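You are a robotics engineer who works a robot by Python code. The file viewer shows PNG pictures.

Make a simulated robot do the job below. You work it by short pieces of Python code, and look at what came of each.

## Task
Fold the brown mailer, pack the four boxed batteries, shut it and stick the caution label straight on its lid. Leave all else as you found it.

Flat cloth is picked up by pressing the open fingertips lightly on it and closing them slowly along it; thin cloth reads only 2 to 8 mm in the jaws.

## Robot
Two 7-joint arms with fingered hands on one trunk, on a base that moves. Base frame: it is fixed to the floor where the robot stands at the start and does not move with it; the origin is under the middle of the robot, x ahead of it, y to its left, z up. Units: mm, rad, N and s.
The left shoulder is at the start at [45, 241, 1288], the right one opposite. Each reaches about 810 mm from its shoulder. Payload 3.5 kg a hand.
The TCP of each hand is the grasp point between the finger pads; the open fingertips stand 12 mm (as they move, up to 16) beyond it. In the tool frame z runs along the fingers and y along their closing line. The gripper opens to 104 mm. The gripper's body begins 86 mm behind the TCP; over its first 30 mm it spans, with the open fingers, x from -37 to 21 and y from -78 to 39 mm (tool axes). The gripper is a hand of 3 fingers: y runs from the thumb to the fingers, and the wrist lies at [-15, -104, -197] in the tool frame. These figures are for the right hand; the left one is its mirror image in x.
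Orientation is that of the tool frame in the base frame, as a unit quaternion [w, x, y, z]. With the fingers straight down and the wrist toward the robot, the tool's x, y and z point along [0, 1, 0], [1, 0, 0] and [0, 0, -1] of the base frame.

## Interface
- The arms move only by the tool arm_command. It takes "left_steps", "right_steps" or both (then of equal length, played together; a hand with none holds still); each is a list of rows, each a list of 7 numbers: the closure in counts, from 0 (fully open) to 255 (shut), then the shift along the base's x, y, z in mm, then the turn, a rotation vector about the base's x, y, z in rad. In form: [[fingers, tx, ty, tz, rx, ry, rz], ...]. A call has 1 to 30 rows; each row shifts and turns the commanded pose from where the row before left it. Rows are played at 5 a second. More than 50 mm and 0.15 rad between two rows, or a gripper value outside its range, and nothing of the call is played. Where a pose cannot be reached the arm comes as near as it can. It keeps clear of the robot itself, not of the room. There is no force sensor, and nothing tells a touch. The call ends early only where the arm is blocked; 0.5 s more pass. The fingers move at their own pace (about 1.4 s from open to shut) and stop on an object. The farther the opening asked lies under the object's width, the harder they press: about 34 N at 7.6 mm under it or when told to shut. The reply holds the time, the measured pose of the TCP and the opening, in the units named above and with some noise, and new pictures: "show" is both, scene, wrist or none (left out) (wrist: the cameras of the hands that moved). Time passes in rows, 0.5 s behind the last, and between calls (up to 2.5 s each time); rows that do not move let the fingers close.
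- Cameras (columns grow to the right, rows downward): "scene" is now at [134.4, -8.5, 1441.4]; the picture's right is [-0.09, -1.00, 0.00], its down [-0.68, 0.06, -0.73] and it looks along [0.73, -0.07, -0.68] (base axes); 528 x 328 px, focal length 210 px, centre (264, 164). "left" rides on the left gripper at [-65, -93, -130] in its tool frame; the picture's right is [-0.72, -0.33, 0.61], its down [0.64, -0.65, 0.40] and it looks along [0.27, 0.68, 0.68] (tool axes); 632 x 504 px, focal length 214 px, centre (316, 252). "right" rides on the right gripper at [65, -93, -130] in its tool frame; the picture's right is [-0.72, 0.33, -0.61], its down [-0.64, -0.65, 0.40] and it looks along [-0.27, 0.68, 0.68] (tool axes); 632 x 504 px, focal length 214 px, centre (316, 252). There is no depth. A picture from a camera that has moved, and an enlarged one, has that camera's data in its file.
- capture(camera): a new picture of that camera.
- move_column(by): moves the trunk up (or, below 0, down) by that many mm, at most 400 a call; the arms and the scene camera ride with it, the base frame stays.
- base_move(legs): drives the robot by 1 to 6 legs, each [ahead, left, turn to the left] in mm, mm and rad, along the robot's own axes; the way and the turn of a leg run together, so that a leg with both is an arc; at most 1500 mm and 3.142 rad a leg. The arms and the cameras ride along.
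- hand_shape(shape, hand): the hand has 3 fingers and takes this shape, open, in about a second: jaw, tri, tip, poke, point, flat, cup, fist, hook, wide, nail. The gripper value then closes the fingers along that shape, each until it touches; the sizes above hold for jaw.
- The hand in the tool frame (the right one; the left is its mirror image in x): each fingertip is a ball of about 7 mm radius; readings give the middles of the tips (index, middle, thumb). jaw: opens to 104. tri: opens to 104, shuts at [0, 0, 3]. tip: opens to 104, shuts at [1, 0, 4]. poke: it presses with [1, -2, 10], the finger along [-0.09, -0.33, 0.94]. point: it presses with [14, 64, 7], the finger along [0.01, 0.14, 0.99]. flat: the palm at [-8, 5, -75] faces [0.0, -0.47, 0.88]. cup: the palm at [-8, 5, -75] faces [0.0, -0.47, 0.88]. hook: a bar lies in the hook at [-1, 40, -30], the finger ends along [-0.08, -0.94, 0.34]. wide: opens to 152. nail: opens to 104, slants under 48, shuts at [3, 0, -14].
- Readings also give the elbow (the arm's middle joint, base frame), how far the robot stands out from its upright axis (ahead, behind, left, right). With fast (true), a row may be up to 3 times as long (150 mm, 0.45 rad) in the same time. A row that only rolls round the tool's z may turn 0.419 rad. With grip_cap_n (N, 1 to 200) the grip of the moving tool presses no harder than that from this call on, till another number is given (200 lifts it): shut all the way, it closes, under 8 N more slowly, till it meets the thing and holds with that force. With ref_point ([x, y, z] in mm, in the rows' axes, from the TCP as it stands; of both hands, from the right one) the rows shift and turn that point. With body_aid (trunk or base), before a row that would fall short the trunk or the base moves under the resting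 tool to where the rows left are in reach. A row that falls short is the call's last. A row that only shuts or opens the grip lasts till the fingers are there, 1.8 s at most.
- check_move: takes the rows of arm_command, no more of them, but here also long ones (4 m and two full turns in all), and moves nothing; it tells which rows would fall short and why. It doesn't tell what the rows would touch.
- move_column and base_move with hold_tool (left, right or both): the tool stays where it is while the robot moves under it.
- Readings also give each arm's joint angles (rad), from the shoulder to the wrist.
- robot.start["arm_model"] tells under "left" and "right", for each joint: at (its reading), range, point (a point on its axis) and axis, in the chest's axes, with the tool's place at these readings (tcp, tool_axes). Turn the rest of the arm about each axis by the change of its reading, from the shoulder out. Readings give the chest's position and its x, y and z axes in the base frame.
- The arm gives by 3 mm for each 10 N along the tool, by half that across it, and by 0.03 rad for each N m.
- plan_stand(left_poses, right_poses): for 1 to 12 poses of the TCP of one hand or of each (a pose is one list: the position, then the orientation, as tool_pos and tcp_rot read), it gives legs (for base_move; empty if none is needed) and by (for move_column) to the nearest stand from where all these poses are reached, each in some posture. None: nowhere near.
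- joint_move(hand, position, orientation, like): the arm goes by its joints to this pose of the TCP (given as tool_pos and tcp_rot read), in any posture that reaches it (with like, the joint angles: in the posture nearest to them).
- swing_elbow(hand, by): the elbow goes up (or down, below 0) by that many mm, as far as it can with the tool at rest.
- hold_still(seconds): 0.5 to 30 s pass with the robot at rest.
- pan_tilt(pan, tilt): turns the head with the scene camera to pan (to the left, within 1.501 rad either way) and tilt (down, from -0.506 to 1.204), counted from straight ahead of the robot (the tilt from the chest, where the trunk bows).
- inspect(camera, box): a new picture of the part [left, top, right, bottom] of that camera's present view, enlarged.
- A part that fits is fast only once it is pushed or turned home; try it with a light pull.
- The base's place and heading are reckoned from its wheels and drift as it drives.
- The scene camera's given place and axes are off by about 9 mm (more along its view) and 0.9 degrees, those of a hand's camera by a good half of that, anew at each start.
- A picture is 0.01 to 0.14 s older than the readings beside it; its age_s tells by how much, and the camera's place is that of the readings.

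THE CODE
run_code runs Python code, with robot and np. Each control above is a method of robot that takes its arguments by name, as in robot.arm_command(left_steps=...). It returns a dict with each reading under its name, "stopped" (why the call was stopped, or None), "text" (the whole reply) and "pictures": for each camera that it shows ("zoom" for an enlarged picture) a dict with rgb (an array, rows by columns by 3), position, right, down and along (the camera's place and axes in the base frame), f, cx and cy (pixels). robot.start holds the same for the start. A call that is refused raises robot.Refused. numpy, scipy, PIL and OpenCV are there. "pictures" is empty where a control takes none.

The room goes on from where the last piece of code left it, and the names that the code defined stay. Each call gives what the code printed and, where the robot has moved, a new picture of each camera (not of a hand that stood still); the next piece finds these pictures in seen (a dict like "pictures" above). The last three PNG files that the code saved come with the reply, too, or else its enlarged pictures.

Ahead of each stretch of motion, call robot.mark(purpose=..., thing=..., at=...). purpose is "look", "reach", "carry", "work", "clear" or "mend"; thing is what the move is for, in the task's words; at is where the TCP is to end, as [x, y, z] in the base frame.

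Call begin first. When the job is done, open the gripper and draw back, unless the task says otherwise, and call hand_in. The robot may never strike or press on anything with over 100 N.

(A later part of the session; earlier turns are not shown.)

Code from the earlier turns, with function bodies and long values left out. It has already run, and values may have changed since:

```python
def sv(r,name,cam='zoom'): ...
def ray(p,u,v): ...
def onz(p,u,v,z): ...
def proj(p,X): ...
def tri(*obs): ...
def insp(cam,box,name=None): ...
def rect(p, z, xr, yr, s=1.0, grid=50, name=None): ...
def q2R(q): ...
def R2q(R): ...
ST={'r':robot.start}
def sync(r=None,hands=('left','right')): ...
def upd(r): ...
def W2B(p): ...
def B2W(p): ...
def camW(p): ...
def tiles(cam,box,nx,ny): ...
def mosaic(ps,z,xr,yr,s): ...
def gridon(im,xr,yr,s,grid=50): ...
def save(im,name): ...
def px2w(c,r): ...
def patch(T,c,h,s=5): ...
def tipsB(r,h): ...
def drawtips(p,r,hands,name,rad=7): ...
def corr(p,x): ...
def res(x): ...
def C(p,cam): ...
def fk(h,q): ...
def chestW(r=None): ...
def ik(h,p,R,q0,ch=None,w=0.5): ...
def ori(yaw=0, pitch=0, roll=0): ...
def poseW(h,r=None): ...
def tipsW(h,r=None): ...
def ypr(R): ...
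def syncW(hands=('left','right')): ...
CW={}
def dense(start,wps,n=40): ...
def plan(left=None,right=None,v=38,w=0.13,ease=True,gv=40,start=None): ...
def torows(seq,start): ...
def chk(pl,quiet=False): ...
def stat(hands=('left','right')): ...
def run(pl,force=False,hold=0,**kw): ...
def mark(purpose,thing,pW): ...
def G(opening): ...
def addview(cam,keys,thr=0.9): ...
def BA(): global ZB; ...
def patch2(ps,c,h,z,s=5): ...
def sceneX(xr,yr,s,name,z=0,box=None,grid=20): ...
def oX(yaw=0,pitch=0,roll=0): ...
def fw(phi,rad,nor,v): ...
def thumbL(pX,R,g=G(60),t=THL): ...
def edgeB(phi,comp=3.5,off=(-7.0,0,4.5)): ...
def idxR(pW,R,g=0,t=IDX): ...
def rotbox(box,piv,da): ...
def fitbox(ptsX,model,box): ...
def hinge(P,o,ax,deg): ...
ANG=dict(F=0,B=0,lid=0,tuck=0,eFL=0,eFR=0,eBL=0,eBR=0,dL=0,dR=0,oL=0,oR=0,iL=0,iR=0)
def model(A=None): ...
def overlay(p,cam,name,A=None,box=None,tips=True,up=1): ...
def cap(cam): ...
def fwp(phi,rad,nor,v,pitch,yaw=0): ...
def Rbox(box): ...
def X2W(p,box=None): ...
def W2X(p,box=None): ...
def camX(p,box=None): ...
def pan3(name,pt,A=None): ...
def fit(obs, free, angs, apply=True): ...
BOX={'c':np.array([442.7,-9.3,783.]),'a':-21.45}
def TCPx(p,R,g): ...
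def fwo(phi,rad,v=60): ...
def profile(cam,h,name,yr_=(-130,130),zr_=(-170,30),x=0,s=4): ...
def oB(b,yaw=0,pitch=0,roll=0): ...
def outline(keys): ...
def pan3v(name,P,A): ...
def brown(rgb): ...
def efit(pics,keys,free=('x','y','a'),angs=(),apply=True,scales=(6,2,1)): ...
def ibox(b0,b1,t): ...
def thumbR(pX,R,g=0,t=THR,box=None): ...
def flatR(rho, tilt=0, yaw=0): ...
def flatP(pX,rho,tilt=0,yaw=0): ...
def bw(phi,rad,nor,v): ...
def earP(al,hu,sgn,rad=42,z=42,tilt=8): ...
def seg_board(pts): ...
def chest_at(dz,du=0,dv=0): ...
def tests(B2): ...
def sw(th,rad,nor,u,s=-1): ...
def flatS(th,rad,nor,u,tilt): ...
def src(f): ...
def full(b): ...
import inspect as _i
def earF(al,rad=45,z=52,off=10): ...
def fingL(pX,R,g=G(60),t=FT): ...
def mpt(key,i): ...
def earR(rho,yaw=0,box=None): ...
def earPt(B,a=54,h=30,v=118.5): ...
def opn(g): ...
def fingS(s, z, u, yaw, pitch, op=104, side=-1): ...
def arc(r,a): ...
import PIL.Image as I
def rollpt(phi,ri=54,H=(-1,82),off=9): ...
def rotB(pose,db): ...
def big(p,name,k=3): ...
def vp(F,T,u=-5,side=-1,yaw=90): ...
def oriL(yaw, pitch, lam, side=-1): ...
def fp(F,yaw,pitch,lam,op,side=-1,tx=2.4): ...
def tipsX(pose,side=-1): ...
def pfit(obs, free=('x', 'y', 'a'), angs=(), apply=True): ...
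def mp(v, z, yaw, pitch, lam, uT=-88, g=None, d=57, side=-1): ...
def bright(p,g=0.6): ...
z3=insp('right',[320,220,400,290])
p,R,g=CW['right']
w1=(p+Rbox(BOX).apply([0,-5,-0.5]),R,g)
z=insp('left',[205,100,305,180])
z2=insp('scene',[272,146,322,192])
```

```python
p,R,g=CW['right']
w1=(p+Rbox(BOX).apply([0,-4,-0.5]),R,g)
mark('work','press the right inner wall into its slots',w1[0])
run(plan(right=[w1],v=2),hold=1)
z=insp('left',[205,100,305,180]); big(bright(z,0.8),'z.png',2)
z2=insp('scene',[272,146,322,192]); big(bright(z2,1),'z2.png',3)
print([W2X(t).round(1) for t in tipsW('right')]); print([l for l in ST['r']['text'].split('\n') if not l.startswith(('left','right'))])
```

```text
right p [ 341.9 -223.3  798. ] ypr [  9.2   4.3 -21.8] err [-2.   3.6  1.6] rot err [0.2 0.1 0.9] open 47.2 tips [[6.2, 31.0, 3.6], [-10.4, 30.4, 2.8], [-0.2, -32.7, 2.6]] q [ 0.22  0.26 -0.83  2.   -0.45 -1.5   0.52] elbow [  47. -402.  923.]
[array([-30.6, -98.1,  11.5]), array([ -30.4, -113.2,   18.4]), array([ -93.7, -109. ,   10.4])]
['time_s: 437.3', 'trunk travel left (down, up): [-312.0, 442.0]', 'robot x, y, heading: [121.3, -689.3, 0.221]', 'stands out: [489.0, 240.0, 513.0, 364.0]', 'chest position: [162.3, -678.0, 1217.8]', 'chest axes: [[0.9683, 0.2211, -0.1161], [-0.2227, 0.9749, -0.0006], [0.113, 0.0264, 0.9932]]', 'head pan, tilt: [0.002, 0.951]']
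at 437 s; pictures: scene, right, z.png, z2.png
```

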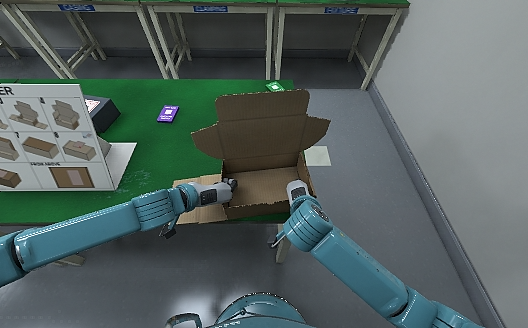

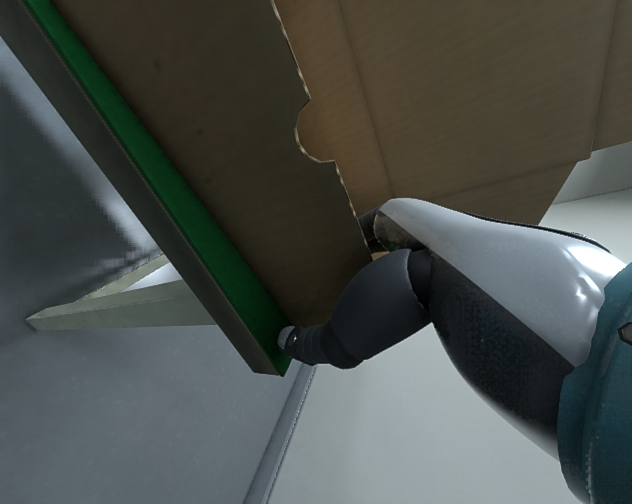

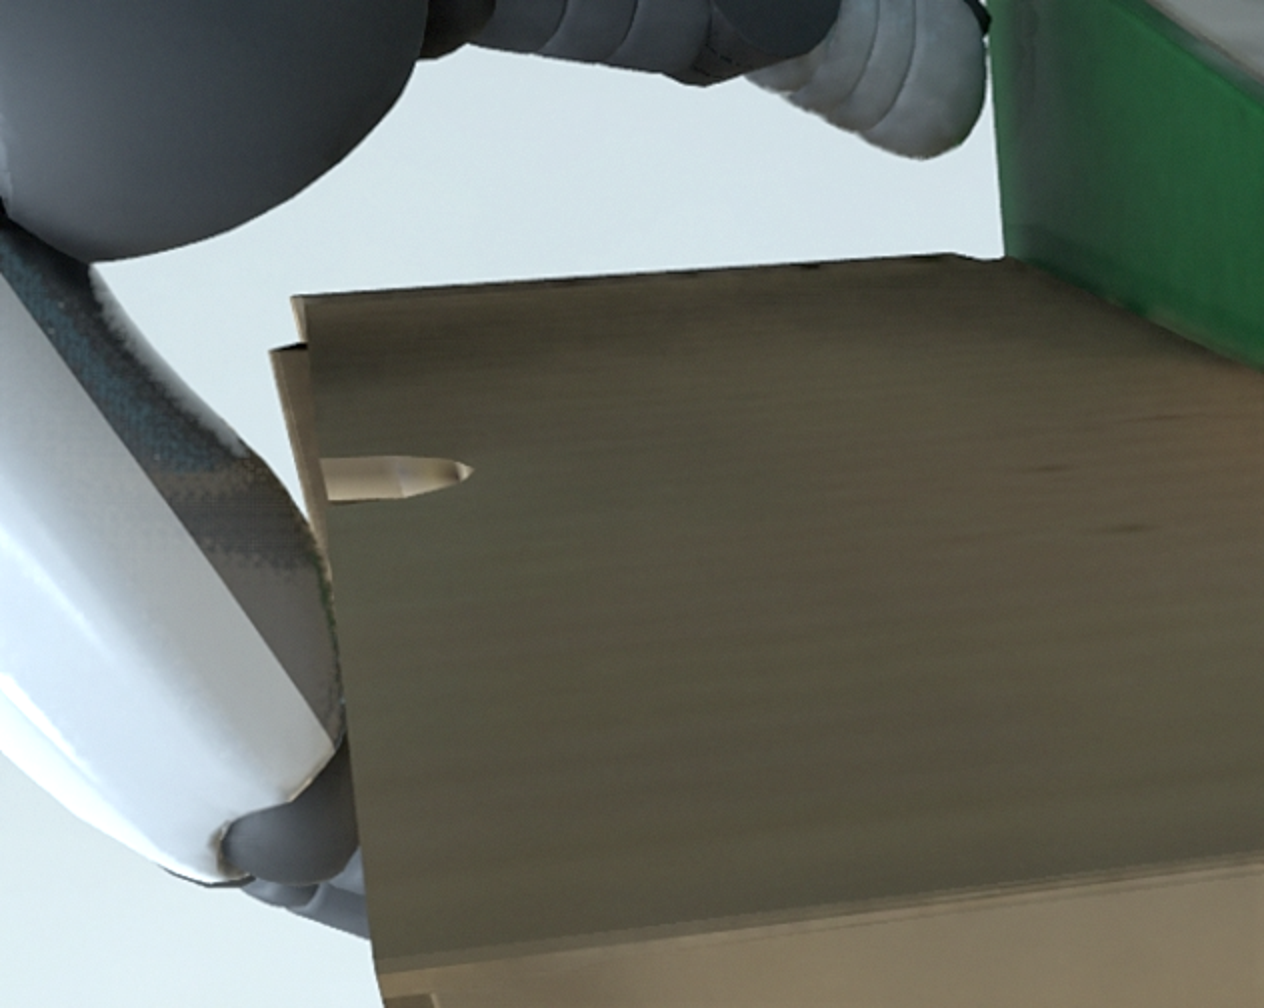

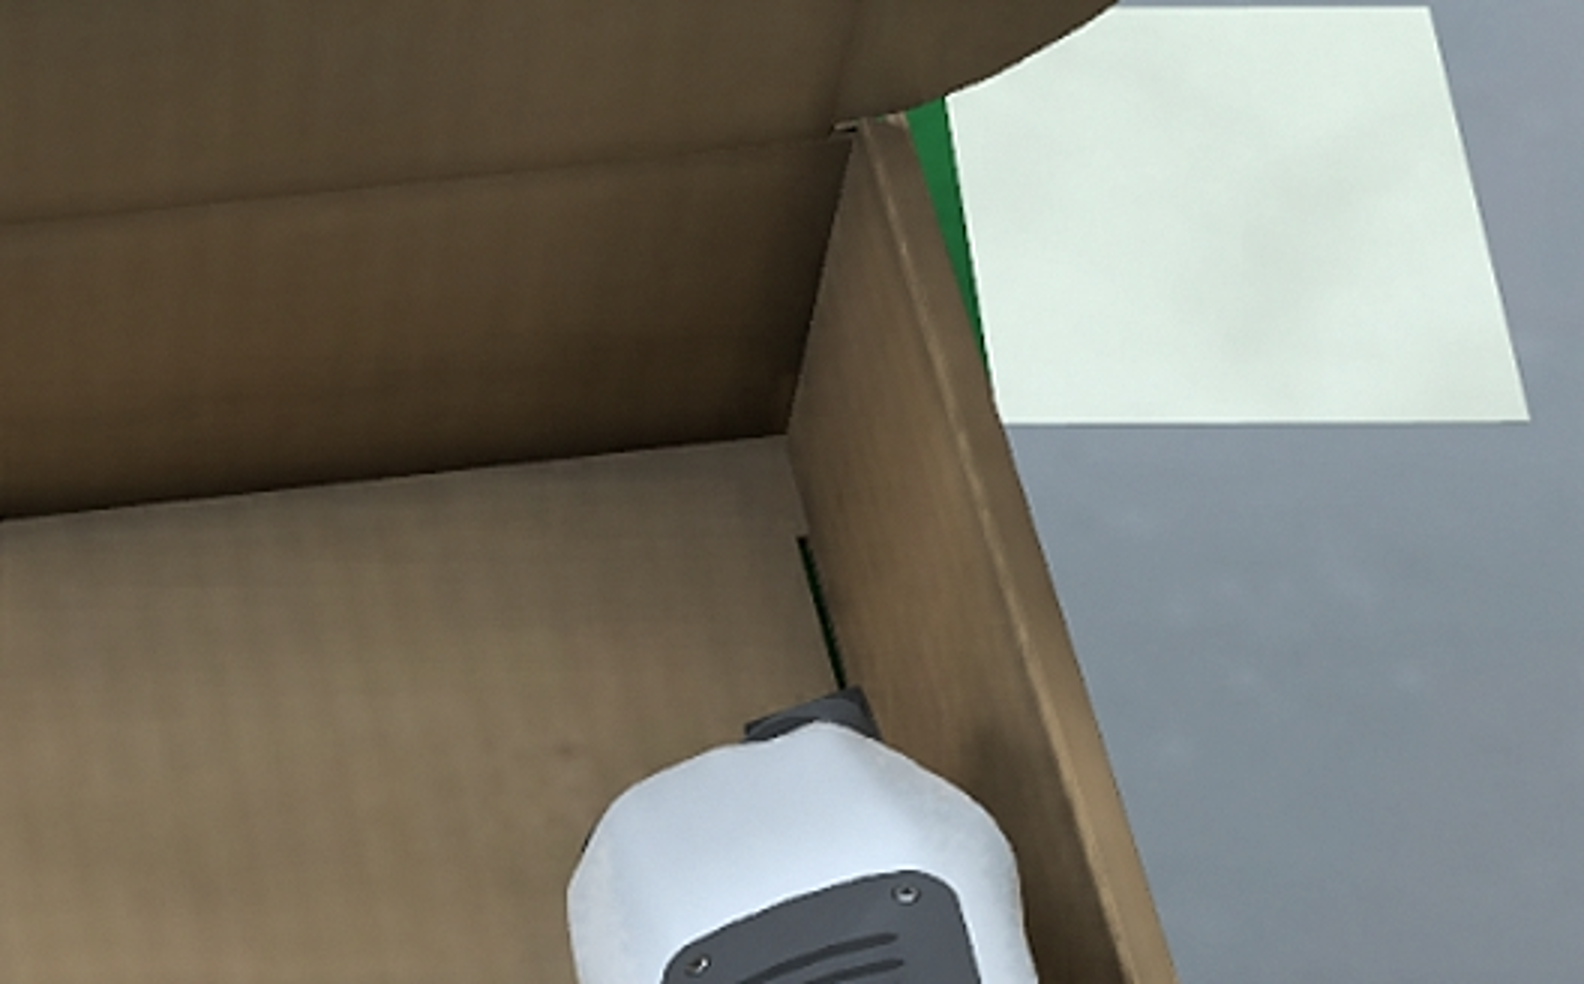

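```python
p,R,g=CW['right']
w1=(p+Rbox(BOX).apply([0,8,3.]),R,g); w2=(p+Rbox(BOX).apply([0,18,12.]),R,g)
mark('clear','right inner wall of the mailer',w2[0])
run(plan(right=[w1,w2],v=8))
z=insp('left',[205,100,305,180]); big(bright(z,0.8),'z.png',2)
z2=insp('scene',[272,146,322,192]); big(bright(z2,1),'z2.png',3)
z3=insp('scene',[200,120,345,230]); big(z3,'z3.png',3); pr_=cap('right')
```

```text
right p [ 342.7 -210.1  808.4] ypr [  8.5   4.1 -21.9] err [ 0.7 -1.1 -0. ] rot err [-0.   0.2  0.1] open 47.5 tips [[6.2, 31.0, 3.6], [-12.4, 31.7, 4.5], [-0.2, -32.7, 2.6]] q [ 0.24  0.21 -0.85  2.   -0.48 -1.55  0.51] elbow [  49. -386.  919.]
at 439 s; pictures: scene, right, z.png, z2.png, z3.png
```

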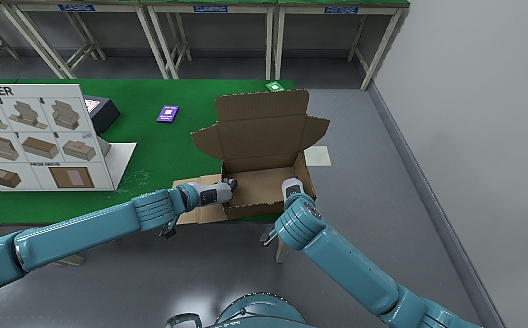

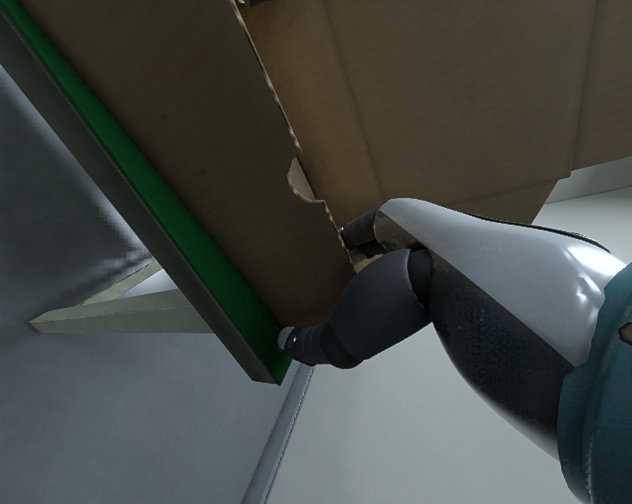

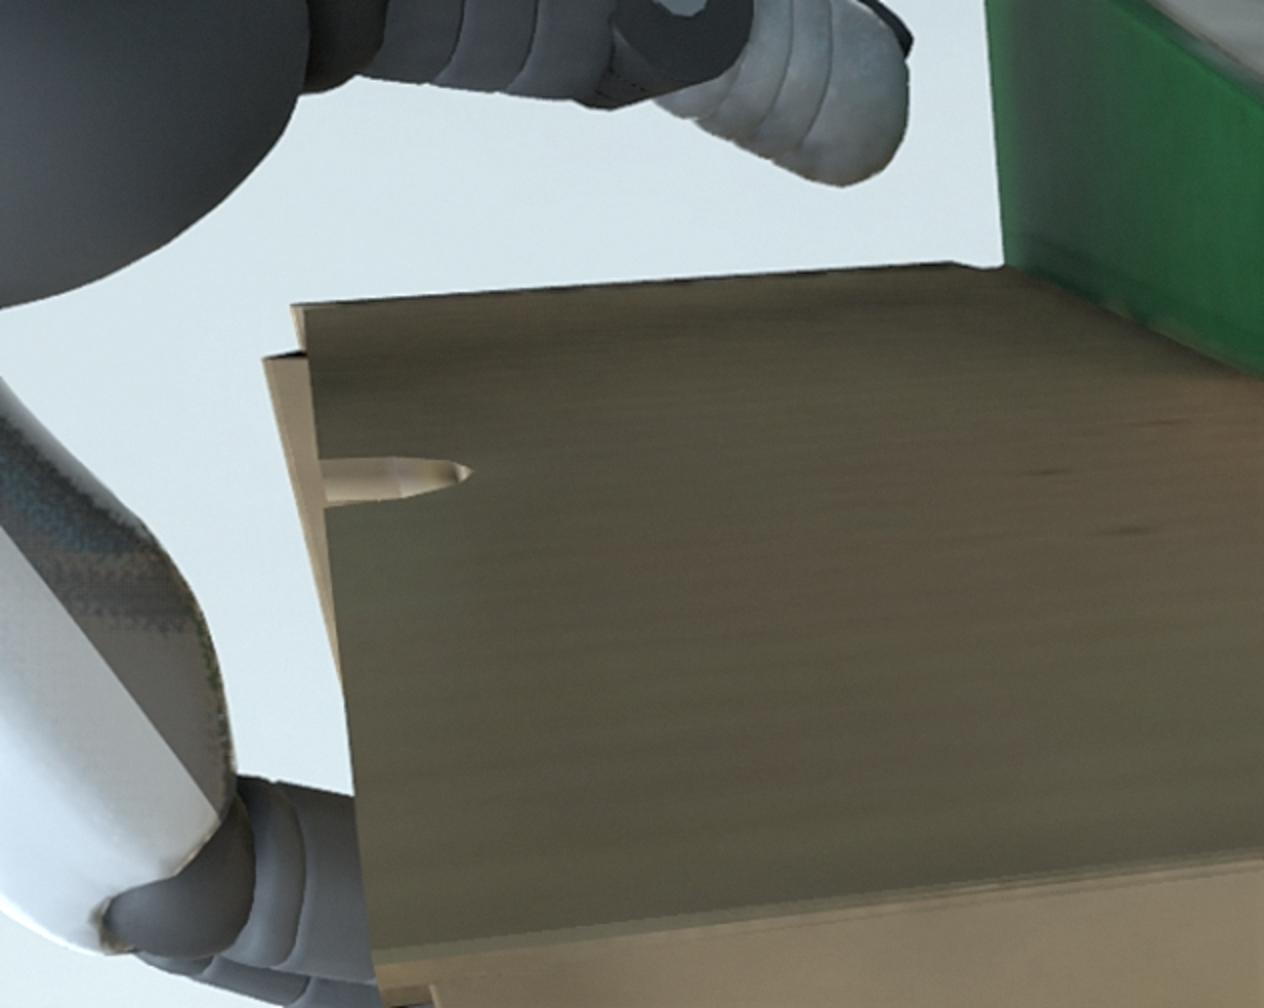

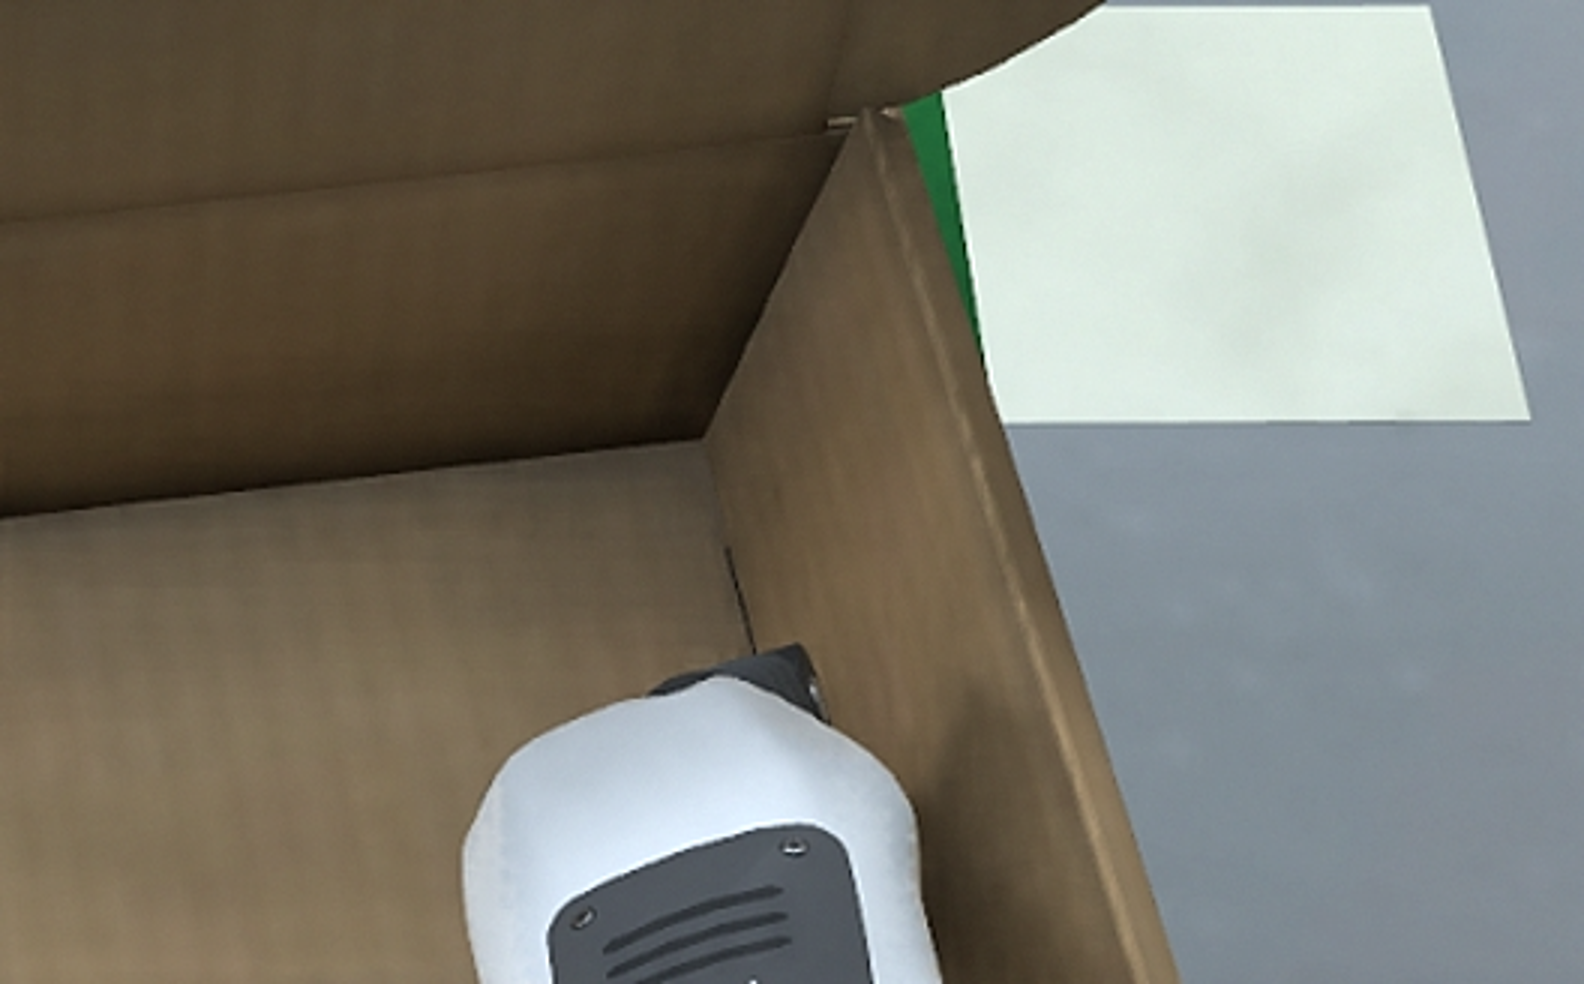

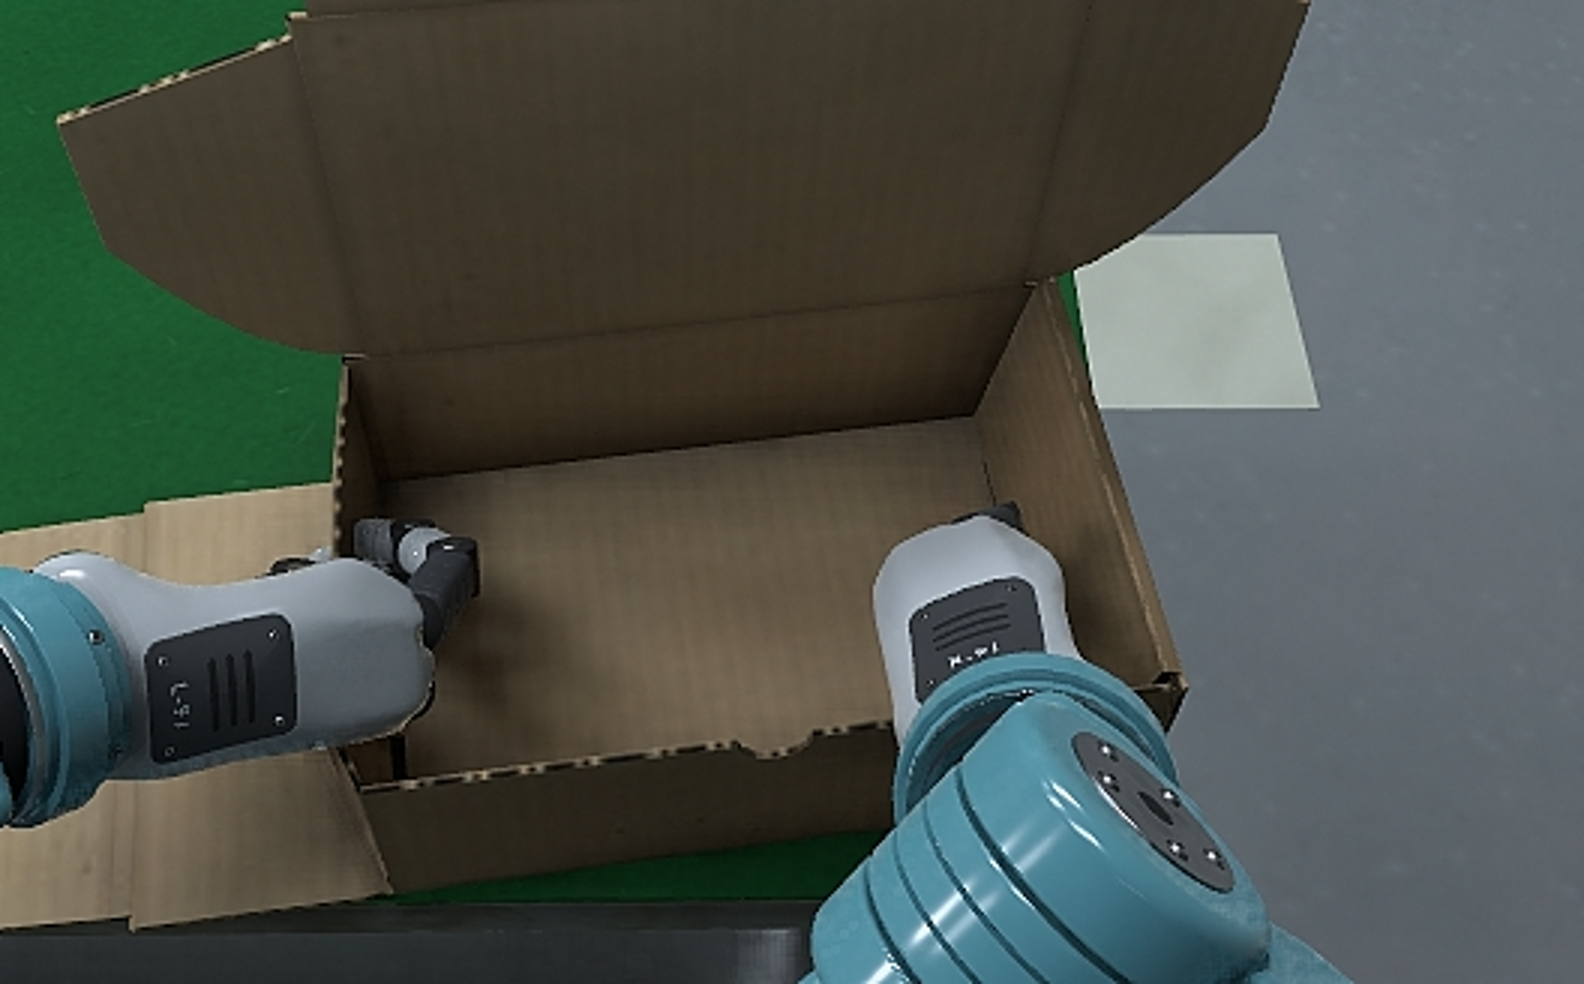

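```python
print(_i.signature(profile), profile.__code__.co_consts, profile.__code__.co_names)
pl_=insp('left',[90,40,300,210])
def prof(pic,cam,h,name,x=0,k=6,yr=(-90,80),zr=(-140,25)):
    import cv2
    c=C(pic,cam); p,R=poseW(h)[:2]
    ys=np.arange(yr[0]*k,yr[1]*k)/k; zs=np.arange(zr[0]*k,zr[1]*k)/k
    Y,Z=np.meshgrid(ys,zs); P=p+R.apply(np.c_[np.full(Y.size,x),Y.ravel(),Z.ravel()])
    uv=np.asarray(proj(c,P)); 
    if uv.shape[0]!=len(P): uv=uv.T
    im=cv2.remap(np.ascontiguousarray(bright(pic,0.7)['rgb']),uv[:,0].reshape(Y.shape).astype(np.float32),uv[:,1].reshape(Y.shape).astype(np.float32),cv2.INTER_LINEAR)
    for y in range(yr[0],yr[1],10):
        cv2.line(im,((y-yr[0])*k,0),((y-yr[0])*k,im.shape[0]),(255,0,0) if y==0 else (255,255,0),1); cv2.putText(im,str(y),((y-yr[0])*k+2,12),0,0.4,(255,0,0),1)
    for z in range(zr[0],zr[1],10):
        cv2.line(im,(0,(z-zr[0])*k),(im.shape[1],(z-zr[0])*k),(255,0,0) if z==0 else (255,255,0),1); cv2.putText(im,str(z),(2,(z-zr[0])*k-2),0,0.4,(255,0,0),1)
    I.fromarray(im).save(name)
prof(pl_,'left','right','p.png',x=0)
p,R=poseW('right')[:2]; print('cam in tool',R.inv().apply(np.array(C(pl_,'left')['position'])-p))
```

```text
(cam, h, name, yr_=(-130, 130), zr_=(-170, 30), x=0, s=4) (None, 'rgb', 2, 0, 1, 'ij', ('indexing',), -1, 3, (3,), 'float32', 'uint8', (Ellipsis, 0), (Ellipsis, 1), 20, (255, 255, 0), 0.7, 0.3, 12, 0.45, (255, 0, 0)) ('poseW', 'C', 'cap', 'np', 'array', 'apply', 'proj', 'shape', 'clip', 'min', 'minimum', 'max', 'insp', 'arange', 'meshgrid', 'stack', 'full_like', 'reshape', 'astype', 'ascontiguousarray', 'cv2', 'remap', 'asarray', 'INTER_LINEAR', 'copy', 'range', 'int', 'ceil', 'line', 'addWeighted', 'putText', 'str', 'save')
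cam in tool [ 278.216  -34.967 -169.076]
at 439 s; pictures: p.png
```

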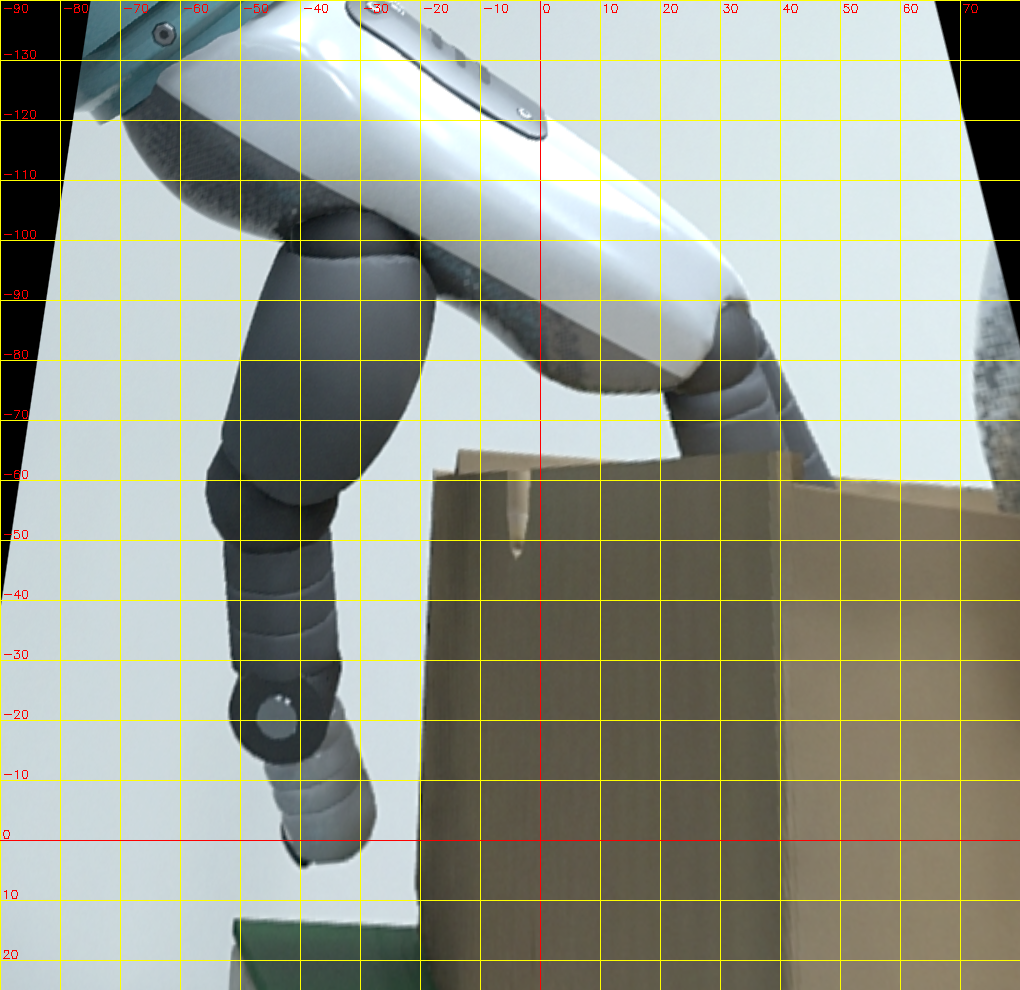

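```python
zc=C(z3,'scene'); rc=C(pr_,'right'); ANG.update(B=90.5,F=88,oR=89,iR=170)
obs=[(zc,133/3,931/3,'oL',1),(zc,145/3,505/3,'oL',2),(zc,390/3,893/3,'base',1),(zc,58/3,120/3,'dL',5),
     (zc,1268/3,128/3,'dR',4),(zc,108/3,250/3,'dL',4),(zc,343/3,357/3,'B',2),(zc,358/3,790/3,'F',7),(zc,1188/3,686/3,'oR',1),(zc,1058/3,279/3,'oR',2),(zc,737/3,744/3,'F',6),(zc,815/3,735/3,'F',2)]
pfit(obs,angs=('B','F'))
overlay(z3,'scene','z.png',up=3)
print([W2X(t).round(1) for t in tipsW('right')],W2X(CW['left'][0]))
def mf(M,yaw,pitch,lam,op,side=-1):
    R=oriL(yaw,pitch,lam,side); t=np.array([11*side,(op+13.5)/2,3.8])
    return (X2W(M)-R.apply(t),R,G(op))
T=[mf((-34,-93,30),10,4,22,76),mf((-30,-94,32),35,5,22,80),mf((-22,-94,32),65,5,22,76),mf((-12,-95,32),86,5,23,52),mf((-8,-96,31),90,5,24,23)]
for a in T: print(tipsX(a), W2X(a[0]).round(), W2X(a[0]+a[1].apply([15,10,-74])).round())
pl=plan(right=T,v=14,w=0.10,gv=18); print([round(x[2]) for x in pl['right']]); print(chk(pl))
```

```text
res [0.2 1.  0.3 0.9 2.4 0.9 0.4 1.3 1.9 2.2 0.8 1.4] {'c': array([ 395.9, -115.8,  783. ]), 'a': np.float64(8.1), 'rx': np.int64(0), 'ry': np.int64(0)} {'B': np.float64(89.5), 'F': np.float64(90.4)}
[array([-34.9, -80.4,  21.8]), array([-34., -98.,  28.]), array([-98.4, -88.1,  20.9])] [ 21.327 123.396  21.936]
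[array([-36.4, -77.2,  24.2]), array([-34., -93.,  30.]), array([-123.6,  -97.9,   20.8])] [-80. -89.  26.] [-82. -47.  90.]
[array([-38.8, -80.6,  26.2]), array([-30., -94.,  32.]), array([-112.2, -138.5,   20.9])] [ -75. -111.   27.] [-95. -74.  91.]
[array([-36.3, -86.8,  26.2]), array([-22., -94.,  32.]), array([ -69.3, -170.1,   21.3])] [ -51. -129.   28.] [ -87. -108.   91.]
[array([-27.8, -93.4,  25.9]), array([-12., -95.,  32.]), array([ -27.1, -159.1,   23.2])] [ -26. -127.   28.] [ -68. -119.   91.]
[array([-23.8, -95.4,  24.7]), array([ -8., -96.,  31.]), array([ -18.6, -132.1,   24.5])] [ -20. -114.   28.] [ -63. -109.   91.]
[129, 112, 94, 77, 68, 65, 63, 61, 59, 61, 62, 64, 66, 68, 76, 91, 106, 122, 138, 156, 173, 190, 199]
check: every row is in reach
right fingertips at the last pose, as now bent (base frame): [[586.0, -683.0, 808.0], [602.0, -677.0, 815.0], [613.0, -740.0, 806.0]]
True
at 439 s; pictures: scene, z.png
```

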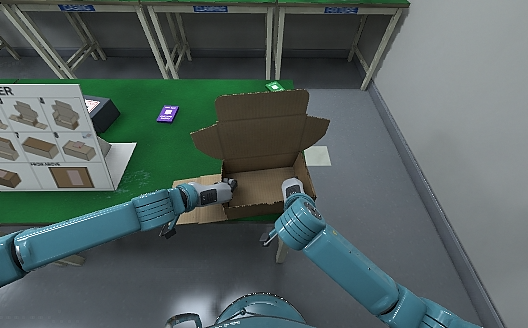

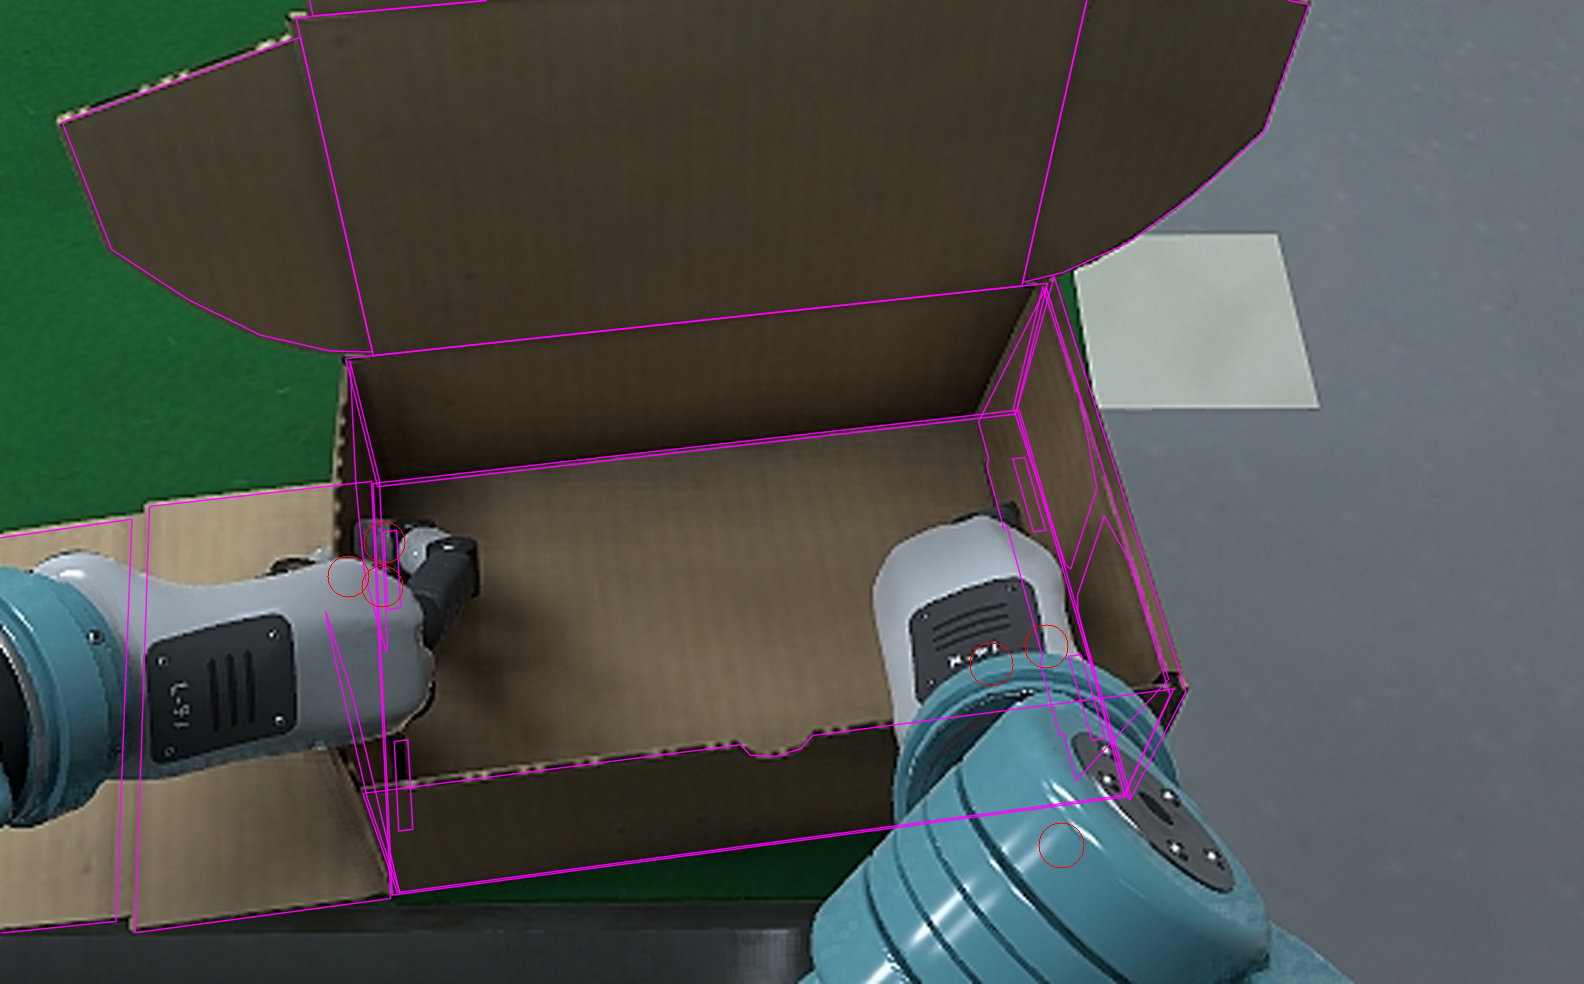

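```python
T=[mf((-34,-95.5,30),8,4,22,78),mf((-30,-95.5,32),35,5,22,78),mf((-22,-95.5,32),65,5,22,78),mf((-12,-96,32),86,5,23,52),mf((-8,-97,31),90,6,24,23)]
pl=plan(right=T,v=14,w=0.10,gv=18)
mark('mend','pinch the right double wall of the mailer',T[-1][0])
run(pl,grip_cap_n=200)
z=insp('left',[205,100,305,180]); big(bright(z,0.8),'z.png',2)
z3=insp('scene',[200,120,345,230]); overlay(z3,'scene','z3.png',up=3); pr_=cap('right'); overlay(pr_,'right','r.png',up=2)
print([W2X(t).round(1) for t in tipsW('right')])
```

```text
right p [ 393.2 -239.   812. ] ypr [ 95.2   6.5 -24. ] err [ 0.5 -6.6  0.9] rot err [-0.1 -0.1 -0.3] open 21.7 tips [[6.3, 13.3, 3.0], [-10.7, 15.2, 0.7], [0.7, -5.9, -2.6]] q [ 0.86  0.86 -1.23  1.72  1.56 -0.62 -1.32] elbow [ 148. -553. 1060.]
[array([ -24.5, -107.8,   25.1]), array([  -9.9, -106.9,   34.3]), array([ -21.8, -127.7,   30.5])]
at 444 s; pictures: scene, right, z.png, z3.png, r.png
```

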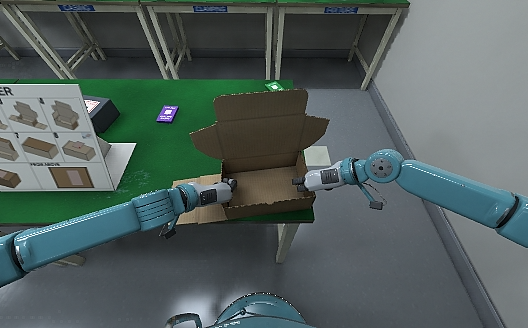

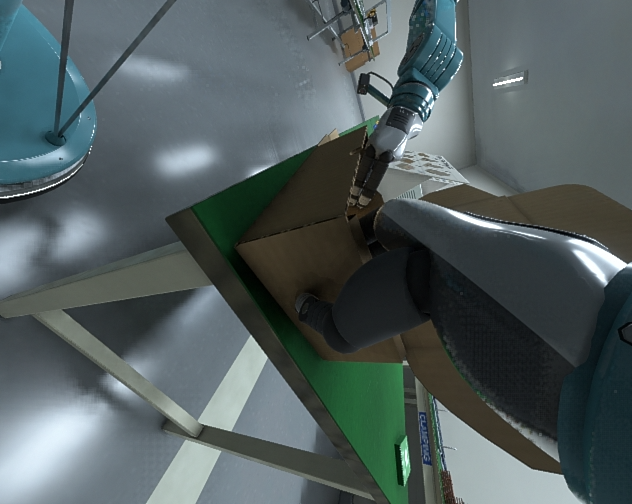

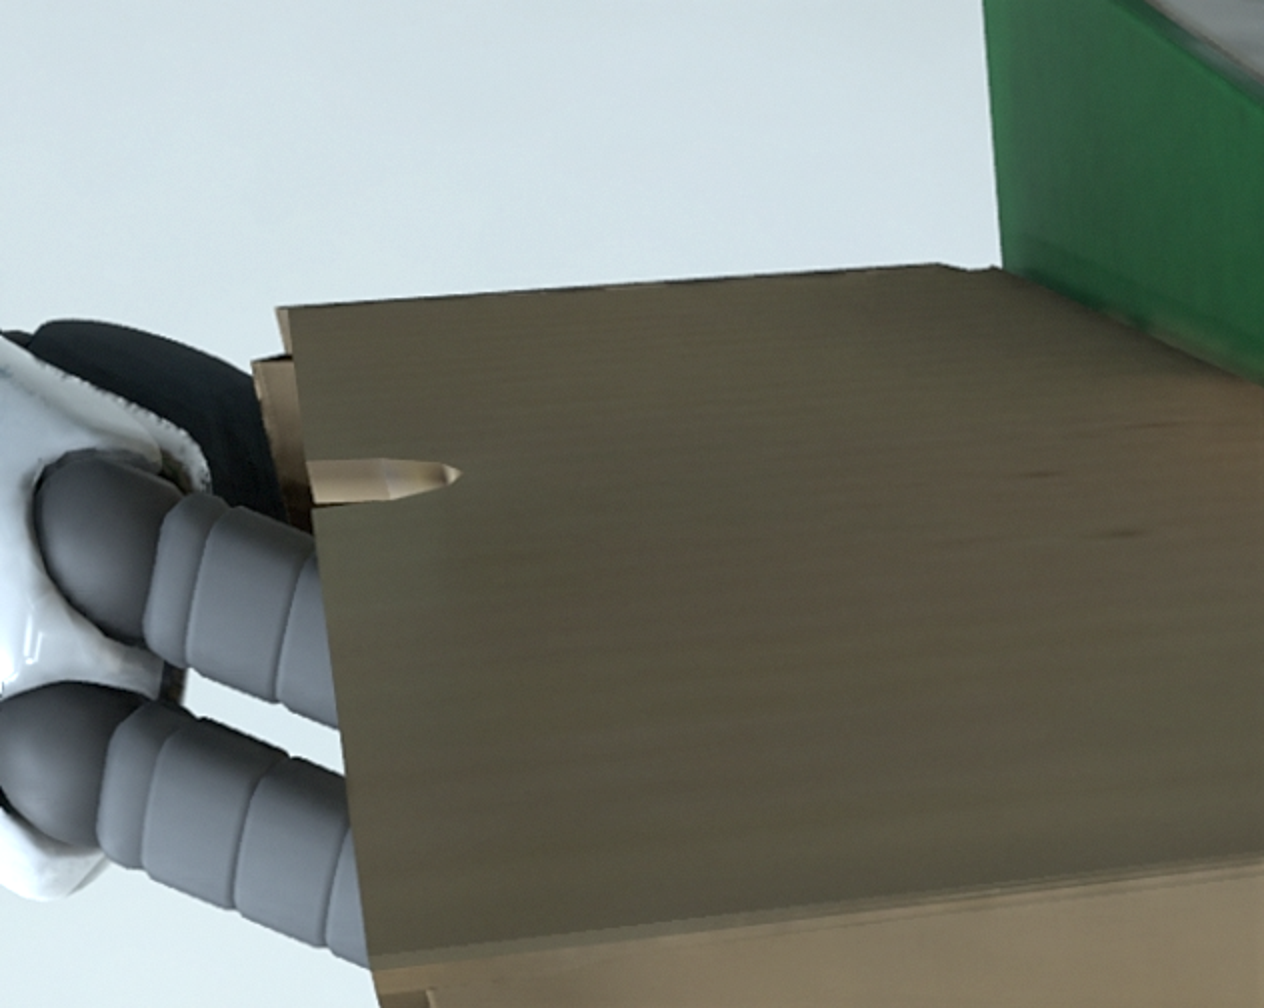

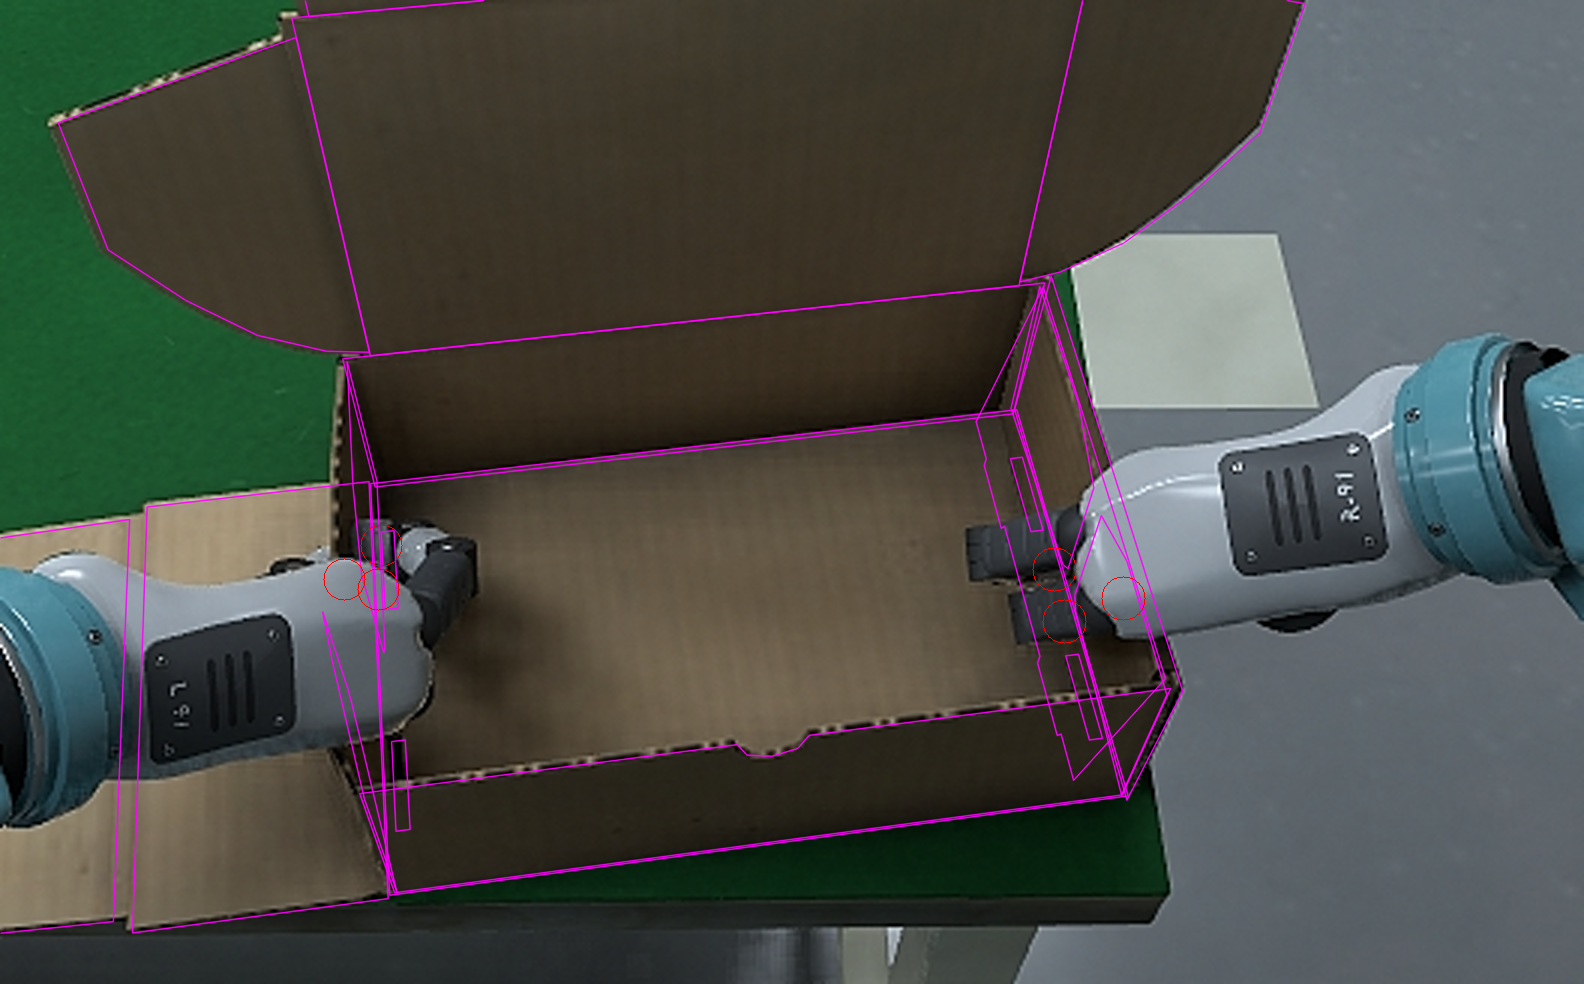

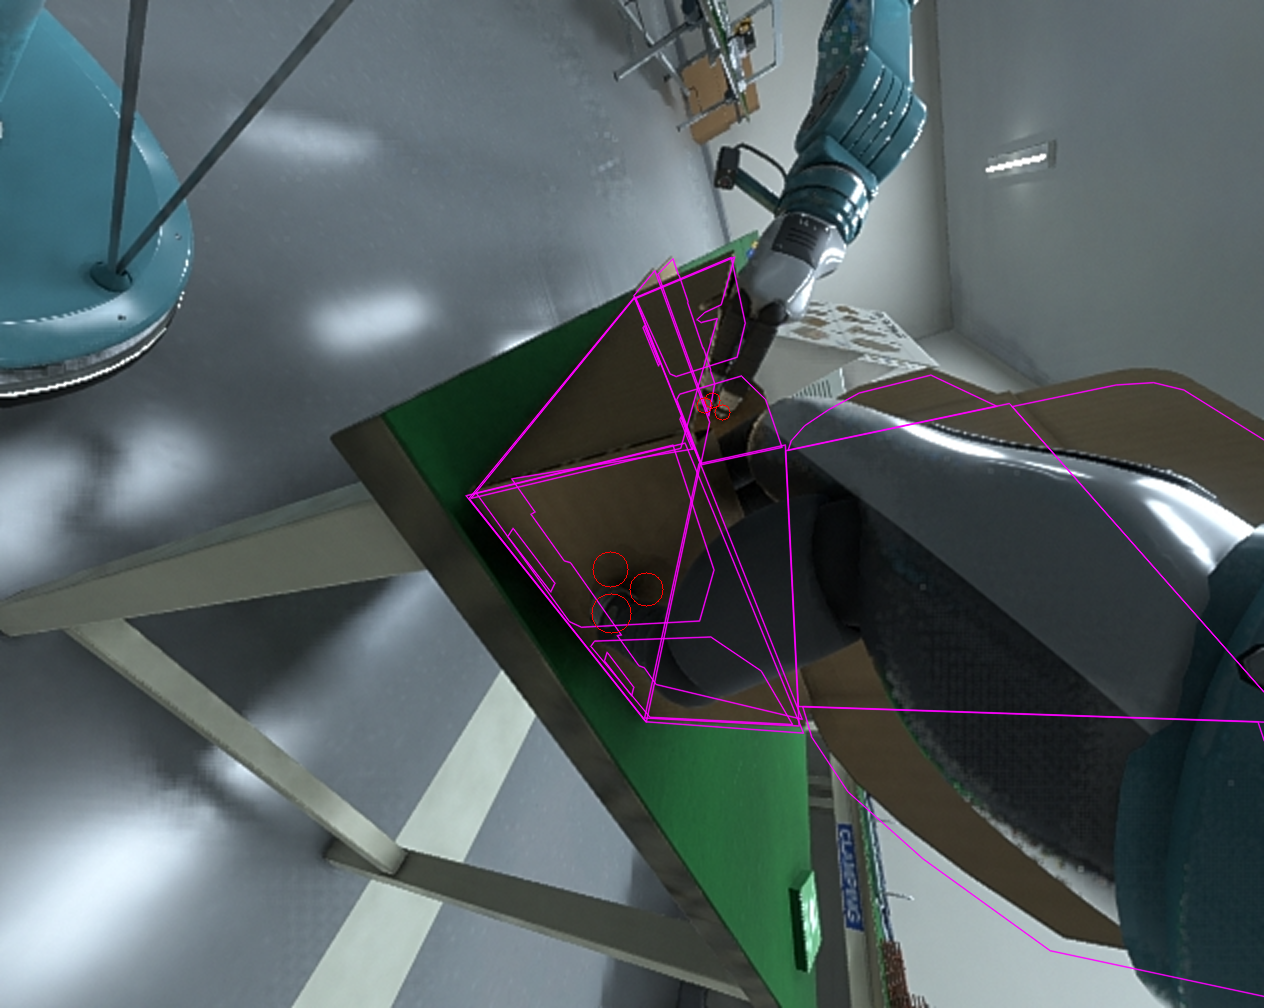

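```python
p,R,g=CW['right']
w1=(p+Rbox(BOX).apply([0,-6,-2.]),R,g); w2=(p+Rbox(BOX).apply([0,-6,-14.]),R,g)
mark('work','press the top of the right inner wall down',w2[0])
run(plan(right=[w1,w2],v=4),hold=1)
z=insp('left',[205,100,305,180]); big(bright(z,0.8),'z.png',2)
z2=insp('scene',[272,146,322,192]); big(bright(z2,1),'z2.png',3)
z3=insp('right',[320,180,400,260]); big(bright(z3,0.7),'z3.png',2)
print([W2X(t).round(1) for t in tipsW('right')]);print([l for l in ST['r']['text'].split('\n') if not l.startswith(('left','right'))])
```

```text
right p [ 393.3 -238.5  797.8] ypr [ 95.3   6.7 -23.7] err [-0.3 -0.2  0.7] rot err [ 0.1  0.2 -0.1] open 22.7 tips [[6.4, 19.5, 4.0], [-11.4, 19.5, 4.3], [0.2, -19.7, 3.5]] q [ 0.84  0.84 -1.23  1.68  1.59 -0.61 -1.38] elbow [ 146. -548. 1053.]
[array([ -24.1, -101.1,   10.7]), array([  -7.7, -101.9,   17.6]), array([ -18.7, -140.4,    9.4])]
['time_s: 445.6', 'trunk travel left (down, up): [-312.0, 442.0]', 'robot x, y, heading: [121.3, -689.3, 0.221]', 'stands out: [489.0, 240.0, 512.0, 520.0]', 'chest position: [162.5, -677.4, 1218.0]', 'chest axes: [[0.9683, 0.2213, -0.1162], [-0.2228, 0.9749, 0.0], [0.1132, 0.0259, 0.9932]]', 'head pan, tilt: [0.002, 0.951]']
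at 446 s; pictures: scene, right, z.png, z2.png, z3.png
```

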